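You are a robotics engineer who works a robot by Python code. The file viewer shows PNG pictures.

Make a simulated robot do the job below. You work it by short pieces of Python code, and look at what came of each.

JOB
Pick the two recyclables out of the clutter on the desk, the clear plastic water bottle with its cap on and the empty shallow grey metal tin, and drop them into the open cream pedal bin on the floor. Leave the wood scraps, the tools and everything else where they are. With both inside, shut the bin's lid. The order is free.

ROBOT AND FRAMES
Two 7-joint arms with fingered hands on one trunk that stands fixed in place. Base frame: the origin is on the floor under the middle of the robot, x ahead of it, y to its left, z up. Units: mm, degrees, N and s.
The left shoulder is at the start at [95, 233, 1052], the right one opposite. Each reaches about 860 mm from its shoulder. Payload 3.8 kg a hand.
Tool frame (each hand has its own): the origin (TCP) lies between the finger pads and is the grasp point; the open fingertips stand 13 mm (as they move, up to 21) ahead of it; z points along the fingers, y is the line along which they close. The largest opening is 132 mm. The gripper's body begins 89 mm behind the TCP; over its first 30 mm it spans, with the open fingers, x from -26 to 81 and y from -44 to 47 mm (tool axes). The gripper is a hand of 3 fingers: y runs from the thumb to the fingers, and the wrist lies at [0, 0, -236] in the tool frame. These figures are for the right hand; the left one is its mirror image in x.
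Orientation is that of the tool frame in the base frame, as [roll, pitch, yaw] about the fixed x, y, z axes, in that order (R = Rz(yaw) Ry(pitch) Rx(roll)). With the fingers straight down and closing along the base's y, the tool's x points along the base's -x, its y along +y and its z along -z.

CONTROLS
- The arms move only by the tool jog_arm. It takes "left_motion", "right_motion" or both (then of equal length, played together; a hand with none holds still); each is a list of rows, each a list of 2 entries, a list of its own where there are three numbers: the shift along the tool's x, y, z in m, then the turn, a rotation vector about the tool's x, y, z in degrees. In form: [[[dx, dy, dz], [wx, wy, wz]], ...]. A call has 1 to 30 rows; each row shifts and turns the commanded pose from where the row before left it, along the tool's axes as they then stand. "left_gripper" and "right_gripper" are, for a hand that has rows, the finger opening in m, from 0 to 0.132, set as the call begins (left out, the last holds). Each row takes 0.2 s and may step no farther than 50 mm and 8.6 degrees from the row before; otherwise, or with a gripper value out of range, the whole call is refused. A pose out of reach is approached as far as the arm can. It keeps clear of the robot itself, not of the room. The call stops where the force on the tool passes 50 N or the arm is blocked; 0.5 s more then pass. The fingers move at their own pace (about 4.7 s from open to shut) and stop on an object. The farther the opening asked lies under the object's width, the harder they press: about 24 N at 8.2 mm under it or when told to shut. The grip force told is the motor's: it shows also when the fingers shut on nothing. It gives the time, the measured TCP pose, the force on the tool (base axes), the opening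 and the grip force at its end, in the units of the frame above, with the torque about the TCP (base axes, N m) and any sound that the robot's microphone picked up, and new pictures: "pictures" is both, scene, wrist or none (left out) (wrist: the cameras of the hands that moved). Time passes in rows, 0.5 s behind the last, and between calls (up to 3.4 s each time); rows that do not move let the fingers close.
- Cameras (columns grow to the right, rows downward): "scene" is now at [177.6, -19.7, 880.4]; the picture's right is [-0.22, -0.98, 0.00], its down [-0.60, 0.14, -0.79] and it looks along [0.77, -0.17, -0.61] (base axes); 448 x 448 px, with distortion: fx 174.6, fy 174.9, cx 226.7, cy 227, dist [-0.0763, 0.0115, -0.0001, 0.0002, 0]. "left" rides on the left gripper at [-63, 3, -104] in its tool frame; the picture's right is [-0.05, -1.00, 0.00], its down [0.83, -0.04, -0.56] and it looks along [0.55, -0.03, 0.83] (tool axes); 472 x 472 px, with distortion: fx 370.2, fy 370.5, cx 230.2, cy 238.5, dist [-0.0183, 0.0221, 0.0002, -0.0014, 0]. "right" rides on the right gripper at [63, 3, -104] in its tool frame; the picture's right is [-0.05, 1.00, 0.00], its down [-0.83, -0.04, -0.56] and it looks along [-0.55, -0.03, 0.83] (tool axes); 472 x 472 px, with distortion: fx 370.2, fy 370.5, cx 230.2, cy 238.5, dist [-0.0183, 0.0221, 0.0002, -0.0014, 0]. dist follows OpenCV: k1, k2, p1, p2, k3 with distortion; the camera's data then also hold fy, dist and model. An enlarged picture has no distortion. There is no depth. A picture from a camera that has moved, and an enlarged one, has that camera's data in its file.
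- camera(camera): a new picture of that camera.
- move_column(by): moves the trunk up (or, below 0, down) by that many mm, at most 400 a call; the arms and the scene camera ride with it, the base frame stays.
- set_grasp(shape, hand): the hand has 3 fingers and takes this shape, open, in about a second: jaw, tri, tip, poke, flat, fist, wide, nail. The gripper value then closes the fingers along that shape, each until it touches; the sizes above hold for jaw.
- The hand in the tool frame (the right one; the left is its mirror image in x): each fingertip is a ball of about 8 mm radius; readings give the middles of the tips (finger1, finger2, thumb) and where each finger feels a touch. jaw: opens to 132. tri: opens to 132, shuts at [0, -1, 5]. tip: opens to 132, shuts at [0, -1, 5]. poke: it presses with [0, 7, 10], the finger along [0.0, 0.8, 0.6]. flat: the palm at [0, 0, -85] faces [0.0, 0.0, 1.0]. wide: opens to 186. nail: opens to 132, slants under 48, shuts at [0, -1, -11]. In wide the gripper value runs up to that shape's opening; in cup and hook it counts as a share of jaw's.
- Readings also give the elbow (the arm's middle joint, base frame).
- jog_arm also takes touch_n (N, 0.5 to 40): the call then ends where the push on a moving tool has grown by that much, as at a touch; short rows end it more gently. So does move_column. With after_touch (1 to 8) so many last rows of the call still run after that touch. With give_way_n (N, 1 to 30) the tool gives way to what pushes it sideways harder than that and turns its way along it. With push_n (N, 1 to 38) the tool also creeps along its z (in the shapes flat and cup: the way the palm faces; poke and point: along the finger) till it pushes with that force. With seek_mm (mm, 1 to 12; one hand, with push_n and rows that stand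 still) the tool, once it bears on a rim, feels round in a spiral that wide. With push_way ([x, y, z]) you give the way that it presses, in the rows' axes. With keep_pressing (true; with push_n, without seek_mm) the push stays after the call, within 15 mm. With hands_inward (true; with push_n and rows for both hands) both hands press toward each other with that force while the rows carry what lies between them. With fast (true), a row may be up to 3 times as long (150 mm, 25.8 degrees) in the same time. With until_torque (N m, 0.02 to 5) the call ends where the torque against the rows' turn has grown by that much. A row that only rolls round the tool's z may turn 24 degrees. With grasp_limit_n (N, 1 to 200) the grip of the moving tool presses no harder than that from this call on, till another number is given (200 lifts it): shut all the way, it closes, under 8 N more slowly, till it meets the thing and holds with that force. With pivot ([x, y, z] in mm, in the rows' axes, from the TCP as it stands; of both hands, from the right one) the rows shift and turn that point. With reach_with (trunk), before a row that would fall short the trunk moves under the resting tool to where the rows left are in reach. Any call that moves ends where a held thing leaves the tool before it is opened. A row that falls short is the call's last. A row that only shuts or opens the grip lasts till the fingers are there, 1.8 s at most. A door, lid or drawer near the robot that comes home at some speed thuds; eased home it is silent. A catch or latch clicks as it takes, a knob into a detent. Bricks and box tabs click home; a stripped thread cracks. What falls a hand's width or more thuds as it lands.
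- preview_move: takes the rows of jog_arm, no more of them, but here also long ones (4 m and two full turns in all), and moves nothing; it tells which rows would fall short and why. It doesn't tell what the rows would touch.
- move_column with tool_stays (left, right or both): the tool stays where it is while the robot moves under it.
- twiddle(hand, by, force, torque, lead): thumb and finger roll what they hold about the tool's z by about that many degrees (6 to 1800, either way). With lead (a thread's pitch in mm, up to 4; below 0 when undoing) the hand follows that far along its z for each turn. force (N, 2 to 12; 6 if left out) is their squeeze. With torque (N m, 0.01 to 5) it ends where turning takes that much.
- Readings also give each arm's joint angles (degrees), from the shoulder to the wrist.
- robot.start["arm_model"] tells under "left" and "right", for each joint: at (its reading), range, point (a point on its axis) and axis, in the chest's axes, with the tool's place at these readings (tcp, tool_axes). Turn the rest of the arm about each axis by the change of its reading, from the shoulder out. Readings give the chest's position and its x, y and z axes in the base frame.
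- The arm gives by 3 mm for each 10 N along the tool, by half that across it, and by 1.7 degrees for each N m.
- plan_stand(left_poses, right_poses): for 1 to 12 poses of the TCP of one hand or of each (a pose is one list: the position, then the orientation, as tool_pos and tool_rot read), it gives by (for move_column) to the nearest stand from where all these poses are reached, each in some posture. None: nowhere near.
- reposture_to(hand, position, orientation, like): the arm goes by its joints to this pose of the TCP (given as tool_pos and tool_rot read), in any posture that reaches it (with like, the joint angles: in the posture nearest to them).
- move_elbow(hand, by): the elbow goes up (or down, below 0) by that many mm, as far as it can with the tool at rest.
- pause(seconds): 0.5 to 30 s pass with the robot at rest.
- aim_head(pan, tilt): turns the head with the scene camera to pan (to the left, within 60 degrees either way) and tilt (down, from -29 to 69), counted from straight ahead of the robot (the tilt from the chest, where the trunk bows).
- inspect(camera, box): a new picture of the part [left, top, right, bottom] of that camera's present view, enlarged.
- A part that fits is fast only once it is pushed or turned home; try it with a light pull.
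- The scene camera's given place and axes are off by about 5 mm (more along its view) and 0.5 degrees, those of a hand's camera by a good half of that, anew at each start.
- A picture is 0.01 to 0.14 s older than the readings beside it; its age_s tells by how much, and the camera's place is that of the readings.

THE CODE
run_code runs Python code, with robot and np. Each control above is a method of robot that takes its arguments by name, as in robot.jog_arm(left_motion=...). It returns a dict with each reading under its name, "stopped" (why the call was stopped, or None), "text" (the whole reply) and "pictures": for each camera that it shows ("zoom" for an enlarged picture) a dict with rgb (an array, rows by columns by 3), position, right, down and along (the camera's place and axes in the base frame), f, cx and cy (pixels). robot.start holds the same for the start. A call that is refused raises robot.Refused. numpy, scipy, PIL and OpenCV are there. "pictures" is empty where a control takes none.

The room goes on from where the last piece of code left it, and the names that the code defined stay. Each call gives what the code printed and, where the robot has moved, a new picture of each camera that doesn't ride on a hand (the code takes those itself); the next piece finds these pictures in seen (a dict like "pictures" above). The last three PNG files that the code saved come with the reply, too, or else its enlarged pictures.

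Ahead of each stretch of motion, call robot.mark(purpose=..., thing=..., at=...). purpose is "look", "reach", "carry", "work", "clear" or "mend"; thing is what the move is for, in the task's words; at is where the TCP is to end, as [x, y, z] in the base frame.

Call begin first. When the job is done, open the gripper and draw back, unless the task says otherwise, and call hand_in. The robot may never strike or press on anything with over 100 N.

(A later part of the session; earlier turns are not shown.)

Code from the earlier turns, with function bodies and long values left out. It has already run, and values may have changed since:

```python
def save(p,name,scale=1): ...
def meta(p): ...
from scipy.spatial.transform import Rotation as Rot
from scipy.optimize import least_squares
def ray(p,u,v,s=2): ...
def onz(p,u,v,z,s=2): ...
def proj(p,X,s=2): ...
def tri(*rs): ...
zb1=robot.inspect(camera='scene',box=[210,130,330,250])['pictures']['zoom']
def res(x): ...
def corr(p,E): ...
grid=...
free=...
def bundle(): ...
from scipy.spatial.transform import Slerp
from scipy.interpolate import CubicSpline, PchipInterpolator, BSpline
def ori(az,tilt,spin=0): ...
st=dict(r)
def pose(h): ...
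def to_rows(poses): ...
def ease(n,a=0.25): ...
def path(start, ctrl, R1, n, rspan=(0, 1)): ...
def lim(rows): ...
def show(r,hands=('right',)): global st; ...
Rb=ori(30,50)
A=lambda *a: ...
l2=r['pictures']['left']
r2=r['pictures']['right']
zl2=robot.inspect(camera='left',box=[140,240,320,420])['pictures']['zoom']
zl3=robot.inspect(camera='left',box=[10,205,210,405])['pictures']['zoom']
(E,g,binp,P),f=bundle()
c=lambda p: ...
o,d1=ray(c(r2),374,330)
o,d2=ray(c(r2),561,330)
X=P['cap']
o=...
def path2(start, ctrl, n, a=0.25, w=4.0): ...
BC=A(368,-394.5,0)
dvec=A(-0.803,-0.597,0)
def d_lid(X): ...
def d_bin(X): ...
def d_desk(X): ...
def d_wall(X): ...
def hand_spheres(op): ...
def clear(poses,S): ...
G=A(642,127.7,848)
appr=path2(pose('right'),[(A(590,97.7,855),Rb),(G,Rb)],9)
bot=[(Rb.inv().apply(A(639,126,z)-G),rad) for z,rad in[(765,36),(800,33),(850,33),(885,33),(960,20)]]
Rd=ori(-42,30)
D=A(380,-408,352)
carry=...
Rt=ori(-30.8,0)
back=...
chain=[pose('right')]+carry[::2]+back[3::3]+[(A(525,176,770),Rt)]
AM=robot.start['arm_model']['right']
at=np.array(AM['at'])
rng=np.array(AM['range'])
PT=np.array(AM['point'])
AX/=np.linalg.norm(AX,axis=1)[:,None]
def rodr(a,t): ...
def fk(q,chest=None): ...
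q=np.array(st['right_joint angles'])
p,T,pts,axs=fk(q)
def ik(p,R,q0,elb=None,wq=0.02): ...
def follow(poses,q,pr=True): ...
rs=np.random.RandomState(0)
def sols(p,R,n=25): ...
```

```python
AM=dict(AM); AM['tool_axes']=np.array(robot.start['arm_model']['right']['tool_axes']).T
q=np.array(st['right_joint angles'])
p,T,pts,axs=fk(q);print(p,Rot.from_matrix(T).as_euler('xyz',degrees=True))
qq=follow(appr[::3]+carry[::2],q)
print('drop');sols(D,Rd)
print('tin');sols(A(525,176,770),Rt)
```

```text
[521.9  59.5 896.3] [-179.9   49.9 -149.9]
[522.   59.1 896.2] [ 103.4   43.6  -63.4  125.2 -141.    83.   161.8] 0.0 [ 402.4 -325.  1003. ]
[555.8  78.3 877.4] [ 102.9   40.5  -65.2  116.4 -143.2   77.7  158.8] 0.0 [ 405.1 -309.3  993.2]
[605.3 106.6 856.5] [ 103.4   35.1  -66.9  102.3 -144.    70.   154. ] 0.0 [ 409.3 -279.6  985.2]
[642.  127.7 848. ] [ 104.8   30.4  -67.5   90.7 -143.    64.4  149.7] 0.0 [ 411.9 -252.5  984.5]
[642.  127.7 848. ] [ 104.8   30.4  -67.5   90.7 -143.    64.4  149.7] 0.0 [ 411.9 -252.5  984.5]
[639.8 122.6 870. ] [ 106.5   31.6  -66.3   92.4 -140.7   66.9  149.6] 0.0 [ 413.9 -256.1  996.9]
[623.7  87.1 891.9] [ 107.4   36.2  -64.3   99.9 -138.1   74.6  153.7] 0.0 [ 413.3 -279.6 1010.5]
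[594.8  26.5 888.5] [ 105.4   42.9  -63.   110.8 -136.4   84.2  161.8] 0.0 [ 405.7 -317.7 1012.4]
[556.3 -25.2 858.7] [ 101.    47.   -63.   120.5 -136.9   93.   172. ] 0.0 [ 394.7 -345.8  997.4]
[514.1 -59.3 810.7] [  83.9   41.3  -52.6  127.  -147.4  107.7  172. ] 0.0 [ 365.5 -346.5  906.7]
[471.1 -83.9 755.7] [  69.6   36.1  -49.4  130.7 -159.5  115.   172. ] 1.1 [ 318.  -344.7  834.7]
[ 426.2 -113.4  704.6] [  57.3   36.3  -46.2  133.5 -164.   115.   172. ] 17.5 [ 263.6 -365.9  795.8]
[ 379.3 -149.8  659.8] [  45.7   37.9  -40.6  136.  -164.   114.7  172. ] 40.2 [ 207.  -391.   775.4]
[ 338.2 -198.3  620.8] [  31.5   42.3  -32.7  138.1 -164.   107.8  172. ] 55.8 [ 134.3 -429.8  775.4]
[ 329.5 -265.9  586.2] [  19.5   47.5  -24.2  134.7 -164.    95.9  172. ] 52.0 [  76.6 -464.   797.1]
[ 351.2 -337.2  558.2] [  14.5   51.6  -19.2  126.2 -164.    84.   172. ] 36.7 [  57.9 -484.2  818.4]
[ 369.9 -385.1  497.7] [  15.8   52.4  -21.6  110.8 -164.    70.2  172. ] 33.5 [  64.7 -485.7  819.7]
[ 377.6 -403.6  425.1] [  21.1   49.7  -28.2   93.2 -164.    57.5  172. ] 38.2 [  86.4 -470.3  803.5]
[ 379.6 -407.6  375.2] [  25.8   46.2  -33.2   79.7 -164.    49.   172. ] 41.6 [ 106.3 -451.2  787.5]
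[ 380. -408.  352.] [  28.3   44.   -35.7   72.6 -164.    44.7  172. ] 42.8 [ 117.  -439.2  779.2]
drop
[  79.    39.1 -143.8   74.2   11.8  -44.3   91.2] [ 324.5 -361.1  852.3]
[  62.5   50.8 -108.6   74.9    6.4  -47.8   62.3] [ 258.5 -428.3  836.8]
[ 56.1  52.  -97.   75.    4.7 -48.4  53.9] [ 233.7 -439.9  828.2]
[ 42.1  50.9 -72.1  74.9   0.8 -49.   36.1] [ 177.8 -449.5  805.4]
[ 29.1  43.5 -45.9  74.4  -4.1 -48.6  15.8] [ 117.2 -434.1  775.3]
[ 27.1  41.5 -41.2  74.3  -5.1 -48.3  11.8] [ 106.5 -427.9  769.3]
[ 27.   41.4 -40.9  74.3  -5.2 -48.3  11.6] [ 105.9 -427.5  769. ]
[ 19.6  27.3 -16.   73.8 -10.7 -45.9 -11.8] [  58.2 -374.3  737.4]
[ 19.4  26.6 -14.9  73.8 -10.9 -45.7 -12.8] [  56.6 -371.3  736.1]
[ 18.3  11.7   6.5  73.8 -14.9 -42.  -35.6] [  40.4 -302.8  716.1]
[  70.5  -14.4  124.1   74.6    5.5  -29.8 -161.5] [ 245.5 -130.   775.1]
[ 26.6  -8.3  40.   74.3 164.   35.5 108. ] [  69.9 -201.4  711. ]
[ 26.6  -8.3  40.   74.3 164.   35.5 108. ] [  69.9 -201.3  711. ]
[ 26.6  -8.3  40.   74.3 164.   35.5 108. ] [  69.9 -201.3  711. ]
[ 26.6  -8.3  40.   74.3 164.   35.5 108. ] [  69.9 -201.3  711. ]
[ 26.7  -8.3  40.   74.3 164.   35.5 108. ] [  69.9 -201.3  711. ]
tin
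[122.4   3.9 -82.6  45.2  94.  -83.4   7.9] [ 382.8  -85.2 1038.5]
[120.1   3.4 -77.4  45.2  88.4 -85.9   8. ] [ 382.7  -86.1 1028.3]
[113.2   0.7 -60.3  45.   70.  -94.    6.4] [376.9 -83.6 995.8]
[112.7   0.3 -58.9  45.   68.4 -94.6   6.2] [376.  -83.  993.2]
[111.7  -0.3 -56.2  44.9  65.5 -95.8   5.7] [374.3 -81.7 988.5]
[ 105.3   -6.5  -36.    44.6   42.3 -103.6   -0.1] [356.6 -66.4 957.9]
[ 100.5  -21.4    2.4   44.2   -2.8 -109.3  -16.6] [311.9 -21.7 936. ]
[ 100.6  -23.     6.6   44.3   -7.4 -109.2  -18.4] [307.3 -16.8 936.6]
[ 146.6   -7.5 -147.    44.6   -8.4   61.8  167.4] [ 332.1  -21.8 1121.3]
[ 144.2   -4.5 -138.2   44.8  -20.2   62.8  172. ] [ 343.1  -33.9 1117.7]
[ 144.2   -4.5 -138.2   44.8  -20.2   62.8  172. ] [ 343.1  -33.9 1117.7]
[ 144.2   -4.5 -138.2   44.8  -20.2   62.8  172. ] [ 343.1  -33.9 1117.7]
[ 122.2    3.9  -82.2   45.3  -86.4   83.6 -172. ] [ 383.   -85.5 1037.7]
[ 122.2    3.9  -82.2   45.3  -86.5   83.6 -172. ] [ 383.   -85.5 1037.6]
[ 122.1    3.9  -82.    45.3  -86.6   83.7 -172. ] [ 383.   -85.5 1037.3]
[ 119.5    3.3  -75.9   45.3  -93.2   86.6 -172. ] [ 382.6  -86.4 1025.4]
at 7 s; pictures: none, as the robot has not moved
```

```python
G=A(641,127.2,852)
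appr=path2(pose('right'),[(A(590,97.7,858),Rb),(G,Rb)],9)
robot.mark(purpose='reach',thing='clear plastic water bottle',at=list(G))
r=robot.jog_arm(right_motion=to_rows(appr)); st.update(r); print(r['stopped'],r['right_tool_pos'],r['right_force'])
Z=[[0,0,0],[0,0,0]]
if r['stopped'] is None and np.linalg.norm(np.array(r['right_tool_pos'])-G)<4:
    r=robot.jog_arm(right_motion=[Z]*8,right_gripper=0.05,grasp_limit_n=10,pictures='both')
    show(r)
    save(r['pictures']['right'],'r3.png',2)
    save(robot.camera(camera='left')['pictures']['left'],'l3.png',2)
    save(robot.inspect(camera='scene',box=[240,110,380,250])['pictures']['zoom'],'z.png',2)
```

```text
None [640.8, 128.6, 851.5] [0.6, 0.4, 0.1]
t: 12.5
right_tool_pos: [640.5, 128.3, 851.5]
right_tool_rot: [179.8, 49.9, -150.0]
right_force: [-0.2, 0.2, 0.1]
right_mean force: [0.04, -0.1, 0.06]
right_torque: [-0.01, -0.01, -0.01]
right_grip_width: 54.4
right_gripper_force: 9.9
right_shape: jaw
right_fingertips: [[12.0, 32.2, 4.9], [-11.3, 30.7, 4.7], [0.2, -38.6, 3.7]]
right_touch: [[11.0, 27.2, 5.7], [-10.1, 24.5, 2.5], [0.1, -32.8, 3.0]]
right_joint angles: [105.2, 30.6, -67.4, 91.1, -142.5, 64.9, 149.8]
right_elbow: [411.7, -252.4, 987.4]
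right joints allow a turn about the tool's z of: [50.0, -360.0]
trunk travel left (down, up): [-344.0, 137.0]
chest position: [48.1, 0.6, 1044.9]
chest axes: [[0.8703, 0.0, -0.4925], [0.0, 1.0, 0.0], [0.4925, 0.0, 0.8703]]
head pan, tilt: [30.1, 19.9]
at 13 s; pictures: scene, r3.png, l3.png, z.png
```

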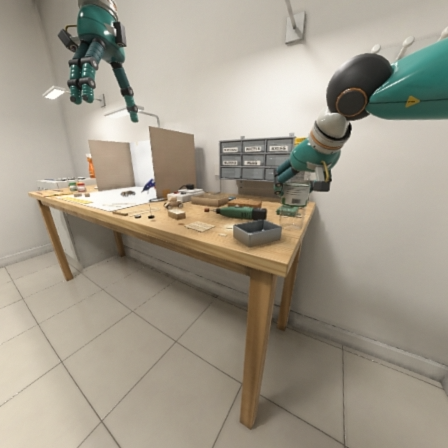

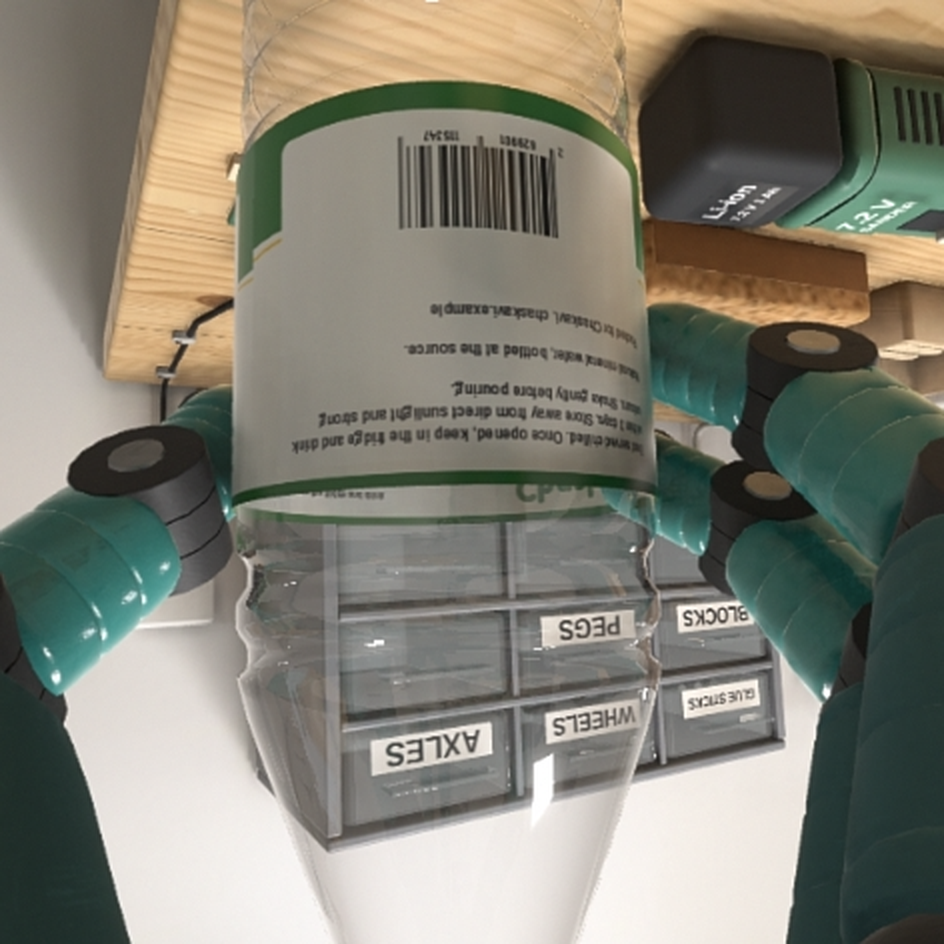

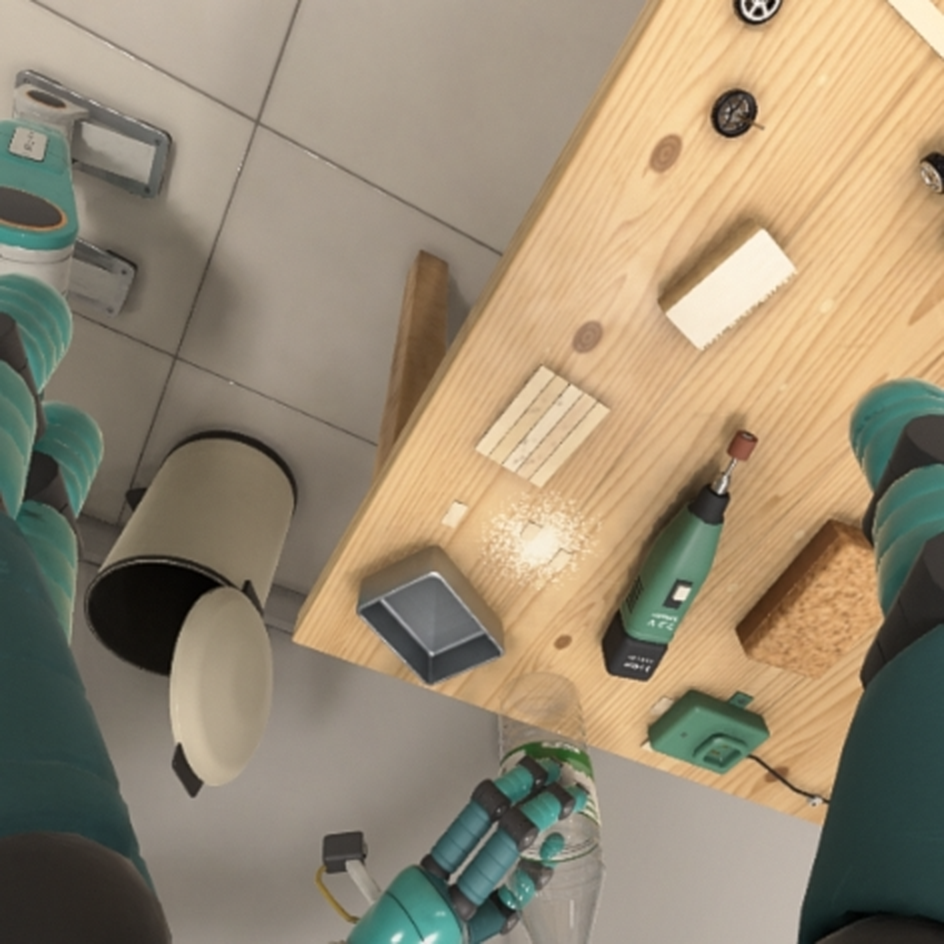

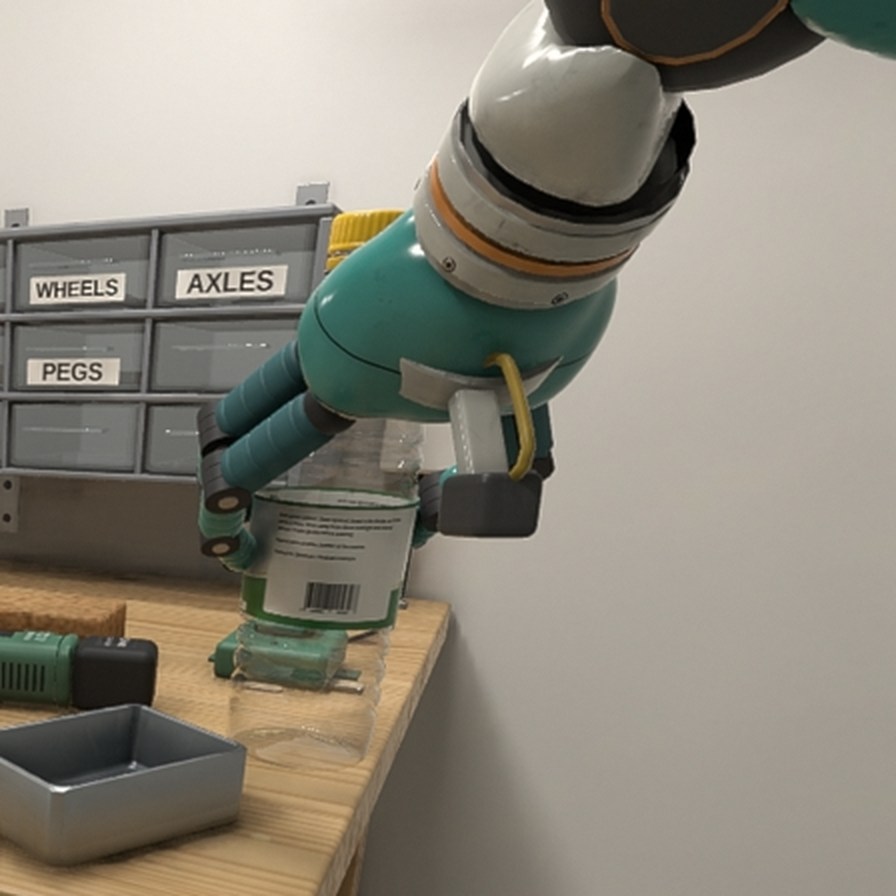

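```python
q=np.array(st['right_joint angles'])
Gm,Rg=pose('right')
upb=Rg.inv().apply([0,0,1])
bot=[(Rg.inv().apply(A(640,123,z)-Gm),rad) for z,rad in[(765,36),(800,33),(850,33),(885,33),(960,20)]]
def jl(q0,q1,n=12,pr=True):
    out=[]
    for t in np.linspace(0,1,n+1):
        p,T,pts,_=fk(q0+(q1-q0)*t);R=Rot.from_matrix(T);out.append((p,R))
        if pr: print(p,'az',round(np.degrees(np.arctan2(T[1,2],T[0,2]))),'tilt',round(np.degrees(np.arccos(-T[2,2]))),'bottle tilt',round(np.degrees(np.arccos(np.clip(R.apply(upb)[2],-1,1)))),'elbow',pts[3])
    return out
def flip(q): return q*[1,1,1,1,1,-1,1]+[0,0,0,0,180,0,-180]
for W,Rw,V,Rv in [(A(595,-10,880),ori(48,62),A(540,-90,720),ori(30,52)),(A(595,-10,880),ori(52,66),A(480,-110,620),ori(20,45)),(A(560,-40,800),ori(45,52),A(450,-120,600),ori(15,45))]:
    up=path2((Gm,Rg),[(Gm+[0,0,45],Rg),(W,Rw)],10)
    qw=follow(up,q,False); print('qw',qw)
    qv=follow(path2((W,Rw),[(V,Rv)],5),flip(qw),False); print('qv',qv)
    ps=jl(qw,qv,8); clear(ps,hand_spheres(60)+bot)
```

```text
qw [  91.4   64.8  -62.8  117.5 -137.6   36.3  135.4]
qv [ 67.7  62.3 -61.6 124.5  14.2 -53.  -26. ]
[595. -10. 880.] az 48 tilt 62 bottle tilt 12 elbow [ 339.9 -441.   998.6]
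[537.8  26.7 871.6] az 65 tilt 65 bottle tilt 15 elbow [ 335.1 -443.7  986.3]
[500.3  49.6 889.7] az 75 tilt 74 bottle tilt 25 elbow [ 329.6 -446.5  974.3]
[491.7  56.  916.2] az 75 tilt 85 bottle tilt 36 elbow [ 323.4 -449.3  962.5]
[510.   45.6 931.1] az 68 tilt 92 bottle tilt 44 elbow [ 316.6 -452.1  951.1]
[542.4  21.1 918.8] az 57 tilt 93 bottle tilt 45 elbow [ 309.1 -454.9  939.9]
[569.8 -13.1 873.7] az 45 tilt 85 bottle tilt 37 elbow [ 301.  -457.7  929.2]
[573.2 -51.8 802. ] az 35 tilt 71 bottle tilt 22 elbow [ 292.4 -460.5  918.8]
[540. -90. 720.] az 30 tilt 52 bottle tilt 2 elbow [ 283.1 -463.2  908.8]
lid [313, 307, 315, 312, 296, 282, 269, 215, 158]
bin [520, 522, 530, 539, 534, 518, 486, 433, 323]
desk [67, 23, 25, 58, 80, 70, 46, 86, 133]
wall [386, 384, 381, 379, 377, 375, 372, 370, 368]
sh [377, 373, 369, 364, 360, 356, 352, 348, 343]
qw [  90.1   66.4  -64.2  116.  -137.9   27.   132.5]
qv [ 54.4  54.3 -63.2 122.4   1.1 -62.8 -19.6]
[595. -10. 880.] az 52 tilt 66 bottle tilt 16 elbow [ 332.8 -449.1  997.6]
[540.2  26.  867.4] az 66 tilt 70 bottle tilt 21 elbow [ 327.9 -449.1  976.4]
[507.2  46.  877.6] az 73 tilt 80 bottle tilt 31 elbow [ 321.  -449.2  955.3]
[502.4  47.8 891. ] az 70 tilt 90 bottle tilt 42 elbow [ 312.1 -449.3  934.6]
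[520.3  32.4 887.9] az 61 tilt 95 bottle tilt 47 elbow [ 301.3 -449.5  914.3]
[545.3   3.3 855.3] az 48 tilt 93 bottle tilt 46 elbow [ 288.6 -449.6  894.8]
[557.3 -34.  791.4] az 36 tilt 82 bottle tilt 36 elbow [ 274.  -449.6  876.1]
[538.5 -73.4 706.5] az 26 tilt 66 bottle tilt 18 elbow [ 257.6 -449.5  858.5]
[ 480. -110.  620.] az 20 tilt 45 bottle tilt 5 elbow [ 239.6 -449.1  842.2]
lid [306, 295, 291, 267, 246, 228, 207, 145, 91]
bin [525, 512, 508, 504, 479, 456, 410, 340, 214]
desk [63, 17, 16, 38, 41, 18, 50, 111, 149]
wall [371, 373, 375, 376, 378, 379, 380, 382, 383]
sh [384, 379, 375, 371, 367, 363, 360, 356, 352]
qw [  86.8   65.8  -67.1  121.5 -141.    42.7  138.6]
qv [ 52.4  53.6 -68.4 123.8  -6.9 -67.8 -10.8]
[560. -40. 800.] az 45 tilt 52 bottle tilt 2 elbow [ 327.7 -451.1  982.3]
[490.5  10.1 784.4] az 68 tilt 56 bottle tilt 11 elbow [ 321.7 -450.9  961.7]
[444.3  45.  801.5] az 79 tilt 68 bottle tilt 23 elbow [ 313.8 -450.8  941.3]
[433.1  60.1 829.2] az 79 tilt 81 bottle tilt 36 elbow [ 304.1 -450.7  921.3]
[453.3  53.6 842.5] az 70 tilt 90 bottle tilt 45 elbow [ 292.5 -450.5  901.9]
[487.6  27.  823.6] az 55 tilt 91 bottle tilt 46 elbow [ 279.1 -450.3  883.2]
[511.5 -15.3 767.8] az 40 tilt 82 bottle tilt 38 elbow [ 263.9 -450.   865.5]
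[502.9 -66.6 685.9] az 27 tilt 66 bottle tilt 20 elbow [ 247.1 -449.5  848.9]
[ 450. -120.  600.] az 15 tilt 45 bottle tilt 5 elbow [ 228.7 -448.7  833.5]
lid [244, 237, 250, 250, 232, 218, 201, 141, 65]
bin [420, 426, 453, 462, 456, 435, 393, 321, 187]
desk [98, 35, -8, -5, -7, -23, 25, 100, 159]
wall [379, 380, 381, 382, 383, 384, 385, 386, 387]
sh [359, 357, 355, 354, 352, 350, 349, 348, 347]
at 13 s; pictures: none, as the robot has not moved
```

```python
W,Rw=A(590,-50,835),ori(57,69)
up=path2((Gm,Rg),[(Gm+[0,0,50],Rg),(A(610,20,895),ori(48,63)),(W,Rw)],12)
print(follow(up,q,False),lim(to_rows(up))); clear(up,hand_spheres(60)+bot)
pv=robot.preview_move(right_motion=to_rows(up))['text'];print(pv)
if pv.startswith('every'):
    robot.mark(purpose='carry',thing='clear plastic water bottle',at=[380,-405,380])
    r=robot.jog_arm(right_motion=to_rows(up),pictures='wrist'); show(r); save(r['pictures']['right'],'r4.png',2)
```

```text
[  86.6   72.1  -71.6  111.9 -135.7    8.   124.7] (np.float64(24.18237564082955), np.float64(4.255745666931121))
lid [420, 425, 431, 427, 410, 389, 366, 342, 317, 291, 267, 251, 243]
bin [582, 587, 596, 599, 591, 580, 565, 548, 530, 510, 490, 477, 470]
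desk [-20, -12, 4, 20, 26, 29, 34, 40, 49, 60, 72, 81, 86]
wall [588, 587, 581, 556, 523, 489, 456, 425, 394, 365, 339, 323, 316]
sh [484, 483, 477, 461, 441, 423, 409, 399, 394, 392, 395, 398, 400]
every row is in reach
right fingertips at the last pose, as now bent (base frame): [[562.0, -31.0, 821.0], [568.0, -25.0, 844.0], [624.0, -68.0, 833.0]]
t: 15.5
right_tool_pos: [590.2, -50.2, 834.3]
right_tool_rot: [-179.1, 69.0, -122.5]
right_force: [-0.6, -0.7, 0.2]
right_torque: [0.0, -0.01, 0.0]
right_grip_width: 54.4
right_gripper_force: 10.0
right_shape: jaw
right_fingertips: [[12.0, 32.2, 4.9], [-11.3, 30.7, 4.7], [0.2, -38.6, 3.7]]
right_touch: [[10.7, 28.0, 5.4], [-10.1, 24.9, 3.5], [0.3, -33.0, 2.9]]
right_joint angles: [84.8, 71.6, -69.1, 112.3, -134.6, 9.5, 122.6]
right_elbow: [308.7, -477.2, 991.7]
right joints allow a turn about the tool's z of: [140.0, -320.0]
trunk travel left (down, up): [-344.0, 137.0]
chest position: [48.1, 0.6, 1044.8]
chest axes: [[0.8702, 0.0, -0.4926], [0.0, 1.0, 0.0], [0.4926, 0.0, 0.8702]]
head pan, tilt: [30.1, 19.9]
at 15 s; pictures: scene, r4.png
```

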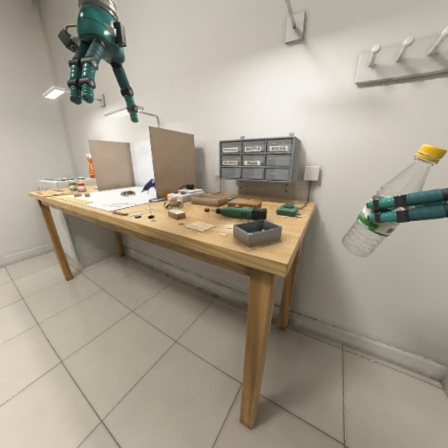

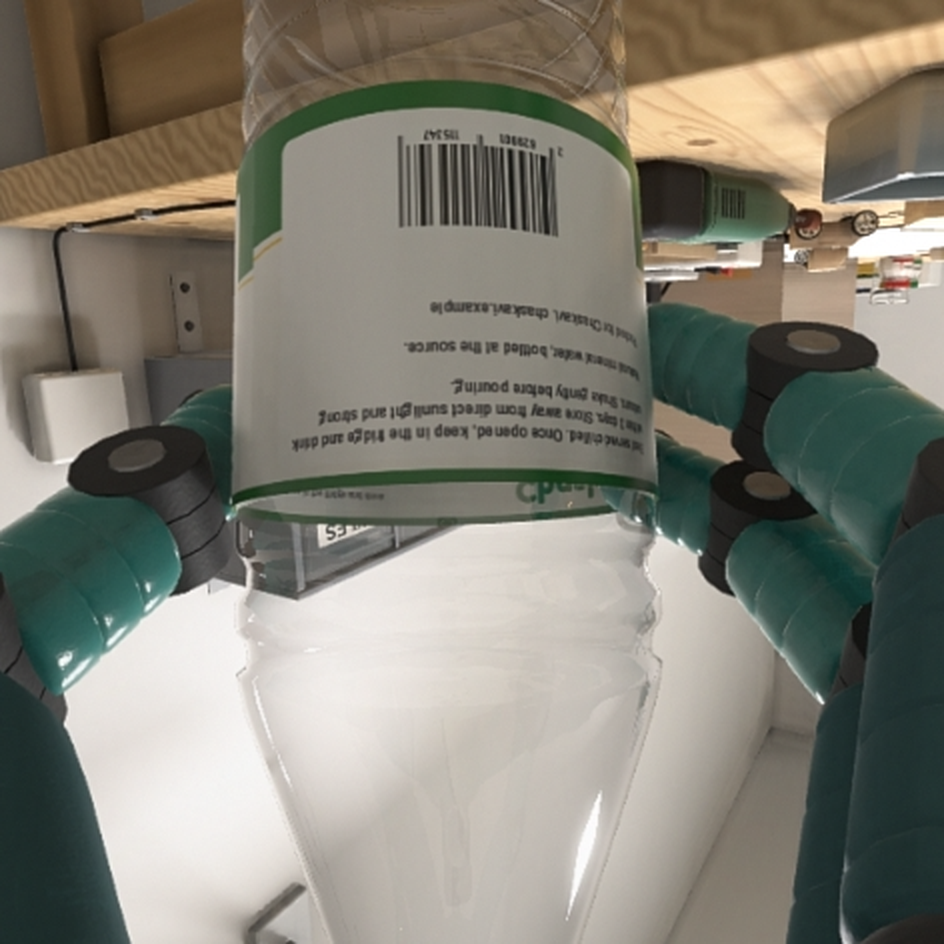

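```python
q=np.array(st['right_joint angles'])
for V,Rv in [(A(400,-160,600),ori(15,42)),(A(340,-200,560),ori(0,36)),(A(470,-130,660),ori(30,50))]:
    qv,e=ik(V,Rv,A(45,45,-40,120,15,-60,-30)); print('qv',qv,e)
    ps=jl(q,qv,8); clear(ps,hand_spheres(60)+bot)
```

```text
qv [ 27.6  51.3 -46.2 131.   -6.2 -65.  -30.5] 0.005415775900063634
[589.8 -49.2 835.8] az 57 tilt 69 bottle tilt 19 elbow [ 306.6 -474.5  993. ]
[541.9 -15.9 835.3] az 65 tilt 77 bottle tilt 27 elbow [ 297.7 -474.4  962.6]
[516.2  -2.6 847.7] az 66 tilt 87 bottle tilt 38 elbow [ 284.1 -474.5  932.7]
[512.5  -9.9 855.2] az 59 tilt 95 bottle tilt 46 elbow [ 265.8 -474.6  904. ]
[521.3 -34.6 842.9] az 47 tilt 97 bottle tilt 48 elbow [ 243.  -474.4  877.4]
[527.6 -69.9 804.1] az 34 tilt 91 bottle tilt 43 elbow [ 216.1 -473.9  853.4]
[ 515.4 -107.6  741.9] az 24 tilt 79 bottle tilt 31 elbow [ 185.4 -472.7  832.9]
[ 473.8 -139.6  668.2] az 17 tilt 62 bottle tilt 13 elbow [ 151.4 -470.7  816.2]
[ 400. -160.  600.] az 15 tilt 42 bottle tilt 8 elbow [ 114.8 -467.6  803.9]
lid [244, 237, 224, 207, 197, 181, 135, 97, 14]
bin [471, 457, 453, 442, 422, 393, 346, 247, 157]
desk [85, 37, 18, 27, 44, 83, 136, 181, 207]
wall [317, 326, 333, 339, 344, 347, 349, 350, 350]
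sh [398, 388, 377, 366, 355, 344, 333, 322, 311]
qv [ 17.9  47.8 -46.2 130.8 -14.1 -72.5 -20.3] 0.007727223345192776
[589.8 -49.2 835.8] az 57 tilt 69 bottle tilt 19 elbow [ 306.6 -474.5  993. ]
[537.  -14.8 829.1] az 65 tilt 78 bottle tilt 28 elbow [ 295.6 -474.4  957.2]
[508.2  -2.6 837.2] az 65 tilt 88 bottle tilt 39 elbow [ 278.2 -474.5  922.3]
[503.  -13.6 840.2] az 57 tilt 96 bottle tilt 48 elbow [ 254.4 -474.5  889.6]
[509.8 -44.4 821.7] az 44 tilt 97 bottle tilt 51 elbow [ 224.6 -473.9  860.1]
[511.  -87.6 775. ] az 29 tilt 90 bottle tilt 45 elbow [ 189.4 -472.6  834.9]
[ 488.7 -134.   705.2] az 17 tilt 76 bottle tilt 31 elbow [ 149.7 -470.2  815.1]
[ 431.9 -173.8  627. ] az 8 tilt 57 bottle tilt 12 elbow [ 106.4 -466.3  801.2]
[ 340. -200.  560.] az 0 tilt 36 bottle tilt 14 elbow [  60.6 -460.6  794.1]
lid [244, 231, 211, 191, 181, 159, 115, 37, 23]
bin [471, 450, 441, 421, 399, 364, 306, 187, 109]
desk [85, 34, 11, 19, 44, 97, 160, 214, 260]
wall [317, 326, 333, 339, 344, 347, 349, 351, 340]
sh [398, 388, 377, 366, 355, 345, 334, 323, 312]
qv [ 38.9  58.3 -44.1 128.7   7.7 -50.6 -40.4] 0.0030649594171991805
[589.8 -49.2 835.8] az 57 tilt 69 bottle tilt 19 elbow [ 306.6 -474.5  993. ]
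[552.1 -22.3 841.4] az 64 tilt 76 bottle tilt 26 elbow [ 299.  -475.7  970.3]
[533.1 -11.1 856.7] az 65 tilt 84 bottle tilt 35 elbow [ 288.6 -477.   948.1]
[532.3 -16.3 867.5] az 60 tilt 91 bottle tilt 41 elbow [ 275.7 -478.4  926.5]
[542.6 -35.4 861.9] az 51 tilt 93 bottle tilt 44 elbow [ 260.1 -479.9  906.1]
[552.4 -63.  833.8] az 41 tilt 89 bottle tilt 40 elbow [ 242.  -481.2  886.9]
[549.2 -92.  784.3] az 33 tilt 80 bottle tilt 30 elbow [ 221.5 -482.4  869.5]
[ 523.1 -116.   722. ] az 28 tilt 66 bottle tilt 16 elbow [ 198.8 -483.3  854. ]
[ 470. -130.  660.] az 30 tilt 50 bottle tilt 0 elbow [ 174.1 -483.8  840.7]
lid [244, 243, 241, 227, 217, 205, 164, 123, 82]
bin [471, 465, 466, 464, 452, 425, 387, 320, 234]
desk [85, 47, 32, 41, 56, 80, 122, 160, 173]
wall [317, 323, 327, 330, 333, 334, 333, 332, 330]
sh [398, 389, 380, 370, 360, 351, 341, 331, 321]
at 15 s; pictures: none, as the robot has not moved
```

```python
for V,Rv in [(A(500,-120,680),ori(48,57)),(A(470,-110,630),ori(45,55)),(A(440,-110,590),ori(40,50))]:
    qv,e=ik(V,Rv,A(45,55,-55,115,5,-30,-30)); print('qv',qv,e)
    ps=jl(q,qv,8); clear(ps,hand_spheres(60)+bot)
```

```text
qv [ 56.3  71.8 -61.1 119.8  11.1 -20.6 -37.6] 0.006768807528237266
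[589.8 -49.2 835.8] az 57 tilt 69 bottle tilt 19 elbow [ 306.6 -474.5  993. ]
[565.4 -42.6 824.7] az 61 tilt 71 bottle tilt 21 elbow [ 299.  -478.8  982.2]
[549.4 -40.2 819.7] az 63 tilt 73 bottle tilt 24 elbow [ 290.8 -483.   972. ]
[542.  -43.6 814.9] az 62 tilt 76 bottle tilt 26 elbow [ 281.9 -487.2  962.2]
[541.  -53.1 805. ] az 59 tilt 77 bottle tilt 27 elbow [ 272.5 -491.3  953.1]
[541.6 -67.7 786.3] az 55 tilt 76 bottle tilt 26 elbow [ 262.5 -495.4  944.5]
[538.4 -85.5 757.6] az 51 tilt 72 bottle tilt 22 elbow [ 251.9 -499.3  936.6]
[ 525.8 -104.   720.8] az 48 tilt 65 bottle tilt 15 elbow [ 240.9 -503.2  929.4]
[ 500. -120.  680.] az 48 tilt 57 bottle tilt 7 elbow [ 229.4 -506.9  922.8]
lid [244, 229, 218, 207, 192, 171, 144, 113, 85]
bin [471, 455, 443, 432, 417, 398, 373, 327, 269]
desk [85, 74, 67, 67, 76, 94, 119, 146, 168]
wall [317, 313, 309, 304, 300, 296, 292, 287, 283]
sh [398, 394, 390, 385, 381, 377, 372, 368, 364]
qv [ 47.2  64.3 -58.2 118.8   2.5 -26.3 -37. ] 0.0016947786792362695
[589.8 -49.2 835.8] az 57 tilt 69 bottle tilt 19 elbow [ 306.6 -474.5  993. ]
[561.2 -37.3 820.3] az 62 tilt 71 bottle tilt 21 elbow [ 299.1 -477.   975.5]
[542.2 -31.3 811.7] az 64 tilt 75 bottle tilt 25 elbow [ 290.  -479.6  958.4]
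[533.3 -32.6 803.2] az 62 tilt 78 bottle tilt 28 elbow [ 279.3 -482.2  941.9]
[531.2 -41.4 788.2] az 58 tilt 79 bottle tilt 30 elbow [ 267.  -484.8  926.2]
[530.3 -56.3 762.7] az 53 tilt 78 bottle tilt 28 elbow [ 253.3 -487.3  911.3]
[523.8 -75.  725.5] az 48 tilt 73 bottle tilt 23 elbow [ 238.1 -489.8  897.5]
[505.1 -94.  679.4] az 45 tilt 65 bottle tilt 15 elbow [ 221.6 -492.1  884.8]
[ 470. -110.  630.] az 45 tilt 55 bottle tilt 5 elbow [ 203.8 -494.2  873.4]
lid [244, 226, 213, 199, 181, 155, 122, 87, 61]
bin [471, 451, 434, 419, 399, 374, 342, 294, 227]
desk [85, 68, 56, 53, 62, 81, 108, 137, 157]
wall [317, 316, 315, 313, 312, 310, 308, 306, 304]
sh [398, 394, 390, 387, 383, 379, 375, 372, 368]
qv [ 42.1  59.2 -58.3 119.2  -1.8 -35.3 -35.9] 0.0016903240266017288
[589.8 -49.2 835.8] az 57 tilt 69 bottle tilt 19 elbow [ 306.6 -474.5  993. ]
[556.6 -31.9 819.1] az 63 tilt 72 bottle tilt 22 elbow [ 299.3 -475.6  971.1]
[535.5 -22.8 810.5] az 64 tilt 77 bottle tilt 27 elbow [ 289.6 -476.8  949.6]
[526.5 -23.3 801.1] az 62 tilt 81 bottle tilt 31 elbow [ 277.5 -478.   928.8]
[525.4 -33.2 782.7] az 57 tilt 82 bottle tilt 33 elbow [ 263.  -479.2  908.8]
[524.5 -50.5 750.5] az 50 tilt 80 bottle tilt 30 elbow [ 246.3 -480.3  890.1]
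[514.7 -71.9 704.1] az 43 tilt 73 bottle tilt 23 elbow [ 227.4 -481.2  872.7]
[488.1 -93.2 647.8] az 40 tilt 63 bottle tilt 13 elbow [ 206.4 -481.8  857.1]
[ 440. -110.  590.] az 40 tilt 50 bottle tilt 0 elbow [ 183.6 -482.   843.3]
lid [244, 226, 213, 199, 179, 149, 111, 75, 60]
bin [471, 448, 431, 414, 391, 360, 322, 263, 187]
desk [85, 60, 44, 40, 50, 73, 105, 139, 157]
wall [317, 319, 320, 321, 322, 323, 323, 324, 324]
sh [398, 394, 390, 386, 382, 378, 374, 370, 367]
at 15 s; pictures: none, as the robot has not moved
```

```python
V,Rv=A(465,-115,630),ori(45,57)
qv,e=ik(V,Rv,A(40,52,-50,117,2,-28,-35)); print(qv,e)
ps=jl(q,qv,8,False); clear(ps,hand_spheres(60)+bot); print(fk(qv)[2][3])
r=robot.reposture_to(hand='right',position=list(V),orientation=list(map(float,Rv.as_euler('xyz',degrees=True))),like=list(map(float,qv)))
show(r)
robot.mark(purpose='look',thing='open cream pedal bin',at=list(V))
r=robot.aim_head(pan=-40,tilt=50); st.update(r)
s5=r['pictures']['scene'];s5['cam']=0;save(s5,'s5.png',2)
```

```text
[ 41.6  63.3 -53.1 118.7   1.9 -23.7 -40.1] 0.0021619904259828956
lid [244, 224, 209, 194, 175, 148, 115, 80, 57]
bin [471, 449, 431, 413, 393, 367, 335, 289, 224]
desk [85, 69, 58, 56, 65, 85, 111, 141, 162]
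wall [317, 316, 314, 311, 309, 306, 303, 299, 296]
sh [398, 394, 390, 387, 383, 379, 375, 372, 368]
[ 182.6 -496.8  863.1]
Traceback (most recent call last):
  File "code22", line 5, in <module>
    r=robot.reposture_to(hand='right',position=list(V),orientation=list(map(float,Rv.as_euler('xyz',degrees=True))),like=list(map(float,qv)))
Refused: it found no way there; nothing moved
at 15 s; pictures: scene
```

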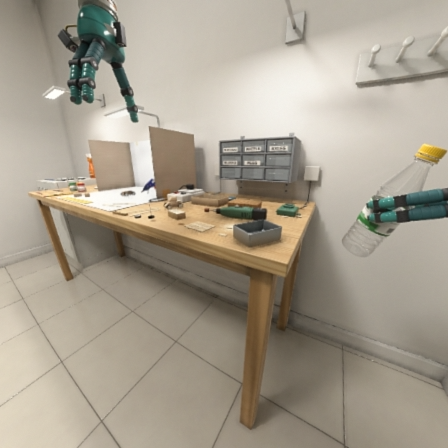

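```python
def summ(q0,q1):
    ps=jl(q0,q1,12,False);S=hand_spheres(60)+bot
    cl={nm:int(min(fn(p+R.apply(c))-rad for c,rad in S for p,R in ps)) for nm,fn in dict(lid=d_lid,desk=d_desk).items()}
    cl['elb_y']=int(min(fk(q0+(q1-q0)*t)[2][3][1] for t in np.linspace(0,1,9)))
    cl['tilt']=int(max(np.degrees(np.arccos(np.clip(R.apply(upb)[2],-1,1))) for p,R in ps))
    return cl
cands=[]
for V,az,tl in [(A(540,-100,640),40,55),(A(560,-100,700),42,58),(A(580,-90,760),48,62),(A(520,-80,600),38,52),(A(590,-70,800),52,66)]:
    Rv=ori(az,tl)
    qv,e=ik(V,Rv,flip(q)+[-15,-15,0,0,-20,-10,20]); print(V,qv,round(e,2),summ(q,qv)); cands.append((V,Rv,qv))
```

```text
[ 540. -100.  640.] [ 57.4  60.1 -60.6 110.7   8.3 -29.1 -35.5] 0.01 {'lid': 78, 'desk': 45, 'elb_y': -474, 'tilt': 31}
[ 560. -100.  700.] [ 63.8  65.7 -61.  114.3  14.9 -27.1 -36.1] 0.0 {'lid': 120, 'desk': 50, 'elb_y': -479, 'tilt': 32}
[580. -90. 760.] [ 74.4  70.9 -66.  113.9  24.8 -18.4 -40.2] 0.0 {'lid': 170, 'desk': 60, 'elb_y': -484, 'tilt': 28}
[520. -80. 600.] [ 55.3  53.8 -62.2 108.5   3.5 -34.5 -33.7] 0.01 {'lid': 70, 'desk': 31, 'elb_y': -474, 'tilt': 33}
[590. -70. 800.] [ 81.2  71.7 -69.4 112.8  28.3 -13.  -41.1] 0.01 {'lid': 209, 'desk': 61, 'elb_y': -478, 'tilt': 27}
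at 15 s; pictures: none, as the robot has not moved
```

```python
robot.mark(purpose='carry',thing='clear plastic water bottle',at=[380,-405,380])
for i in (1,2,4):
    V,Rv,qv=cands[i]
    try:
        r=robot.reposture_to(hand='right',position=list(map(float,V)),orientation=list(map(float,Rv.as_euler('xyz',degrees=True))),like=list(map(float,qv)))
        print('took',i);show(r);break
    except robot.Refused as ex: print(i,ex)
```

```text
1 it found no way there; nothing moved
2 it found no way there; nothing moved
4 it found no way there; nothing moved
at 15 s; pictures: scene
```

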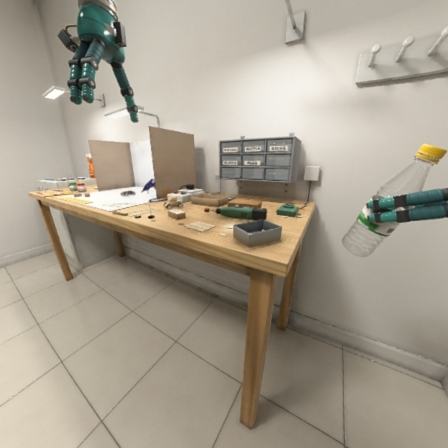

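```python
def sim(poses,q,sub=4,lam=0.02,pr=False):
    q=q.copy();Q=[]
    for (p0,R0),(p1,R1) in zip(poses[:-1],poses[1:]):
        rv=(R1*R0.inv()).as_rotvec()
        for t in np.arange(1,sub+1)/sub:
            pt=p0+(p1-p0)*t;Rt_=(Rot.from_rotvec(rv*t)*R0).as_matrix()
            for it in range(3):
                p,T,pts,axs=fk(q)
                e=np.r_[(pt-p)/1000,0.3*Rot.from_matrix(Rt_@T.T).as_rotvec()]
                J=np.r_[np.cross(axs,(p-pts)/1000).T,0.3*axs.T]
                q=np.clip(q+np.degrees(J.T@np.linalg.solve(J@J.T+lam**2*np.eye(6),e)),rng[:,0],rng[:,1])
        Q.append(q.copy())
        if pr:
            p,T,pts,_=fk(q);print(p1,round(np.degrees(np.arctan2(T[1,2],T[0,2]))),round(np.degrees(np.arccos(-T[2,2]))),q,round(np.linalg.norm(p-p1),1),pts[3])
    return np.array(Q)
def jspline(Qc,n):
    Qc=np.array(Qc);k=min(2,len(Qc)-1);kn=np.r_[np.zeros(k),np.linspace(0,1,len(Qc)-k+1),np.ones(k)]
    out=[]
    for qq in BSpline(kn,Qc,k)(np.linspace(0,1,n+1)**1.25):
        p,T,_,_=fk(qq);out.append((p,Rot.from_matrix(T)))
    out[0]=pose('right');return out
Qc=[q,A(78,76,-69,113,-134,-14,120),A(66,74,-66,116,-70,-18,50),A(50,64,-58,119,0,-28,-35)]
fl=jspline(Qc,13)
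Rd=ori(-25,32);D=A(380,-402,365)
rest=path2(fl[-1],[(A(400,-130,570),ori(25,45)),(A(310,-225,545),ori(-5,35)),(A(375,-402,530),Rd),(D,Rd)],17,a=0.15)
ch=fl+rest[1:]
print(lim(to_rows(ch)));Q=sim(ch,q,pr=True);clear(ch,hand_spheres(60)+bot)
print(robot.preview_move(right_motion=to_rows(ch))['text'])
```

```text
(np.float64(74.94897270207352), np.float64(12.281884500612184))
[583.8 -49.5 838.8] 58 71 [  83.8   72.3  -69.2  112.4 -134.6    5.8  122.3] 0.0 [ 302.4 -478.   992. ]
[575.7 -50.4 842.5] 60 74 [  82.3   73.1  -69.1  112.6 -134.8    1.2  122. ] 0.0 [ 296.8 -482.4  990.3]
[567.2 -52.3 846.1] 62 77 [  80.1   73.8  -68.3  112.8 -135.1   -3.1  121.6] 0.0 [ 290.2 -487.   986.3]
[560.  -55.3 849.2] 62 80 [  76.8   74.   -66.1  113.1 -135.4   -6.5  120.7] 0.0 [ 282.4 -491.3  979. ]
[555.1 -59.4 851.2] 62 83 [  72.5   73.7  -62.6  113.3 -135.1   -8.7  118.9] 0.0 [ 273.2 -495.2  967.7]
[553.2 -64.8 850.8] 61 85 [  67.2   72.8  -57.7  113.6 -134.4   -9.2  116.3] 0.0 [ 262.3 -498.1  952.4]
[554.2 -71.1 846.2] 59 86 [  61.3   70.8  -51.7  113.9 -133.7   -7.7  113. ] 0.0 [ 249.6 -499.2  932.8]
[556.6 -77.7 836.1] 56 86 [  55.1   67.9  -45.2  114.2 -133.7   -4.1  109.7] 0.0 [ 234.9 -497.5  908.9]
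[558.9 -84.6 821. ] 52 85 [  48.3   63.1  -37.8  114.6 -135.6    1.1  106.5] 0.0 [ 215.4 -490.9  877.5]
[559.9 -92.4 798. ] 48 83 [  41.8   56.8  -31.   115.1 -140.1    8.1  104.2] 0.0 [ 191.7 -477.8  842.6]
[ 555.6 -100.9  762.8] 43 78 [  36.6   50.8  -26.6  115.8 -146.5   16.2  102.9] 0.0 [ 167.2 -461.9  812.9]
[ 537.4 -107.2  712.7] 40 69 [  33.1   47.5  -26.3  116.8 -152.2   25.2  102.4] 0.0 [ 147.9 -452.2  797.1]
[ 493.1 -104.3  652.3] 43 58 [  32.1   48.8  -31.7  118.1 -153.    33.6  101.1] 0.0 [ 141.9 -456.9  799.7]
[ 485.  -106.6  645.3] 41 57 [  30.    47.2  -30.8  119.1 -155.5   35.6  102.3] 0.0 [ 130.4 -452.5  792.8]
[ 467.1 -112.2  629.9] 38 54 [  25.7   43.6  -29.2  120.9 -161.    39.6  104.8] 0.0 [ 104.9 -441.8  779.6]
[ 441.8 -121.6  609.4] 35 50 [  19.2   37.1  -26.2  122.8 -164.    44.9  104.9] 8.7 [  63.1 -418.7  761.4]
[ 416.7 -133.   590.7] 34 47 [  11.1   25.7  -19.9  124.3 -164.    49.9   97.4] 19.9 [   6.6 -369.8  742.4]
[ 392.2 -147.1  574.7] 32 46 [   3.5   11.7  -13.   125.4 -164.    53.1   86.7] 29.7 [ -46.6 -300.4  736.7]
[ 368.7 -164.5  562.4] 27 45 [  -2.9   -4.    -5.6  126.6 -164.    54.5   74.1] 35.7 [ -82.1 -217.5  748. ]
[ 347.6 -186.3  555.3] 19 44 [  -7.   -20.1    2.9  127.9 -164.    54.7   60.7] 35.4 [ -88.5 -133.4  772. ]
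[ 333.5 -214.2  549.6] 12 42 [  -7.5  -23.     8.6  128.7 -164.    54.8   58.6] 25.3 [ -87.8 -120.9  777.1]
[ 328.9 -247.4  544.5] 8 41 [  -5.4  -23.    13.3  128.9 -164.    56.3   63.4] 32.1 [ -79.8 -123.1  771.5]
[ 333.5 -283.6  540.3] 4 40 [  -0.4  -23.    19.9  128.1 -164.    59.    67.1] 38.9 [ -60.4 -125.7  760.5]
[ 345.1 -320.6  536.6] 1 40 [   6.3  -23.    27.9  126.1 -164.    62.    69. ] 44.8 [ -32.4 -127.7  748.1]
[ 358.1 -355.   521.9] -2 39 [  13.   -21.8   35.6  121.1 -164.    62.4   69.7] 46.8 [  -3.6 -134.7  736.7]
[ 368.1 -379.8  490.7] -6 38 [  17.6  -19.3   40.8  112.8 -164.    58.5   70.1] 43.8 [  17.3 -147.9  727.7]
[ 374.4 -393.7  451.2] -10 37 [  21.3  -17.5   45.   102.9 -164.    52.1   68.9] 38.4 [  35.1 -157.2  722.3]
[ 378.  -400.2  408.9] -14 36 [  25.3  -16.1   49.8   92.  -164.    44.7   65.3] 30.4 [  54.8 -163.7  718.7]
[ 379.5 -401.8  378.6] -17 35 [  29.1  -15.4   55.1   83.5 -164.    39.1   60. ] 22.6 [  73.3 -166.4  717.3]
[ 380. -402.  365.] -19 35 [  32.2  -15.6   60.    79.5 -164.    36.7   54.7] 17.9 [  87.2 -164.3  718. ]
lid [243, 241, 237, 233, 228, 223, 217, 209, 198, 184, 164, 137, 103, 73, 71, 71, 67, 42, 24, 20, 20, 21, 22, 18, 26, 35, 41, 44, 44, 44, 44]
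bin [470, 469, 465, 461, 457, 452, 447, 439, 428, 413, 393, 366, 326, 255, 245, 223, 194, 167, 143, 124, 108, 94, 80, 71, 70, 68, 60, 54, 57, 58, 54]
desk [86, 82, 79, 77, 77, 78, 82, 87, 93, 102, 115, 132, 150, 151, 153, 157, 166, 180, 198, 221, 248, 276, 306, 336, 368, 396, 417, 427, 430, 430, 430]
wall [316, 311, 303, 296, 289, 284, 280, 278, 278, 280, 284, 291, 301, 311, 314, 321, 330, 337, 343, 345, 343, 326, 295, 260, 225, 193, 169, 156, 150, 148, 148]
sh [399, 398, 397, 395, 394, 392, 391, 389, 386, 384, 380, 376, 372, 367, 363, 354, 345, 339, 334, 329, 323, 319, 320, 326, 336, 360, 397, 437, 478, 506, 519]
every row is in reach
right fingertips at the last pose, as now bent (base frame): [[387.0, -368.0, 354.0], [404.0, -378.0, 367.0], [365.0, -437.0, 361.0]]
at 15 s; pictures: scene
```

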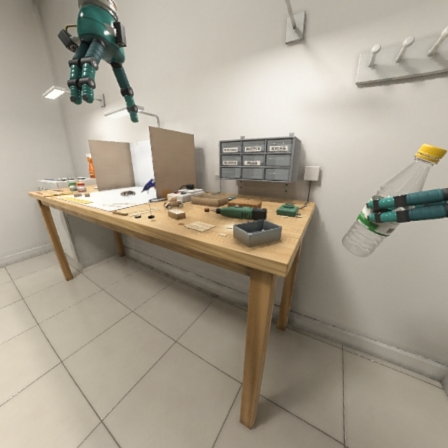

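```python
import re
def pv(rows): return robot.preview_move(right_motion=rows)['text'].split('\n')[0]
def probe(rows,step=30):
    n=min(30-len(rows),12);out=[]
    for sg in (1,-1):
        t=pv(rows+[[[0,0,0],[0,0,sg*step]]]*n)
        m=re.search(r'\(row (\d+): ([^;]*);',t)
        out.append(((int(m.group(1))-len(rows))*sg*step,m.group(2)[:22]) if m else 'all')
    return out
print('now',probe([Z]))
for k in (4,7,10,13): print(k,probe(to_rows(fl[:k+1])))
print('drop',probe(to_rows(fl+rest[3::3]+[rest[-1]])))
direct=path2(pose('right'),[(A(480,-110,640),ori(35,52)),(A(310,-215,555),ori(-5,35)),(A(375,-402,530),Rd),(D,Rd)],20,a=0.15)
print('direct',pv(to_rows(direct)))
```

```text
now [(180, 'joint 2, 7 at its end '), (-360, 'joint 5, 7 at its end ')]
4 [(270, 'joint 7 at its end (1 '), (-330, 'joint 5, 7 at its end ')]
7 [(300, 'joint 7 at its end (1 '), (-330, 'joint 5, 7 at its end ')]
10 [(330, 'the arm would meet the'), (-330, 'joint 5, 7 at its end ')]
13 [(330, 'the arm would meet the'), (-300, 'joint 5, 7 at its end ')]
drop [(300, 'the arm would meet the'), (-270, 'joint 3, 7 at its end ')]
direct right hand would fall short: row 8, 9, 10, 11, 12, 13, 14, 15, 16 (row 8: joint 5 at its end (1 is at the shoulder); short by 8.0 mm and 1.0 degrees; another posture of the arm reaches the last pose; with reach_with the robot looks for a place from which the rows are in reach)
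at 15 s; pictures: scene
```

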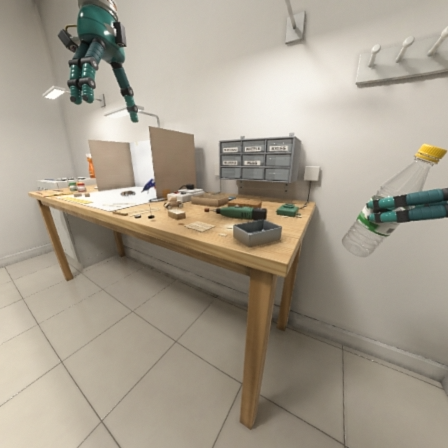

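```python
def resample(poses,n,w=4,a=0.2):
    L=np.r_[0,np.cumsum([np.hypot(np.linalg.norm(p1-p0),w*np.degrees((R1*R0.inv()).magnitude())) for (p0,R0),(p1,R1) in zip(poses[:-1],poses[1:])])]
    sl=Slerp(L,Rot.concatenate([R for p,R in poses]));X=np.array([p for p,R in poses])
    return [(np.array([np.interp(u,L,X[:,i]) for i in range(3)]),sl(min(u,L[-1]))) for u in ease(n,a)*L[-1]]
fl2=resample(jspline(Qc,40),16)
rows=to_rows(fl2);print(lim(rows))
t=pv(to_rows(fl2+rest[3::3]+[rest[-1]]));print(t,probe(rows))
if t.startswith('every'):
    robot.mark(purpose='carry',thing='clear plastic water bottle',at=[380,-402,365])
    r=robot.jog_arm(right_motion=rows);show(r)
    robot.mark(purpose='look',thing='open cream pedal bin',at=list(map(float,fl2[-1][0])))
    r=robot.aim_head(pan=-25,tilt=45); st.update(r)
    s5=r['pictures']['scene'];s5['cam']=0;save(s5,'s5.png',2)
```

```text
(np.float64(22.802115394963305), np.float64(5.6394252542926075))
every row is in reach [(330, 'the arm would meet the'), (-300, 'joint 5, 7 at its end ')]
t: 18.9
right_tool_pos: [491.1, -105.3, 653.2]
right_tool_rot: [-175.2, 57.5, -131.8]
right_force: [-0.1, 0.8, -0.3]
right_torque: [-0.02, 0.02, 0.02]
right_grip_width: 54.4
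right_gripper_force: 10.1
right_shape: jaw
right_fingertips: [[12.0, 32.2, 4.9], [-11.3, 30.7, 4.7], [0.2, -38.6, 3.7]]
right_touch: [[10.5, 28.2, 6.2], [-10.0, 24.7, 2.6], [0.0, -33.8, 4.2]]
right_joint angles: [28.7, 43.5, -25.7, 118.5, -148.3, 37.0, 91.3]
right_elbow: [123.0, -437.7, 780.6]
right joints allow a turn about the tool's z of: [140.0, -290.0]
trunk travel left (down, up): [-344.0, 137.0]
chest position: [48.1, 0.6, 1044.6]
chest axes: [[0.8701, 0.0, -0.4928], [0.0, 1.0, 0.0], [0.4928, 0.0, 0.8701]]
head pan, tilt: [30.1, 19.9]
at 21 s; pictures: scene, s5.png
```

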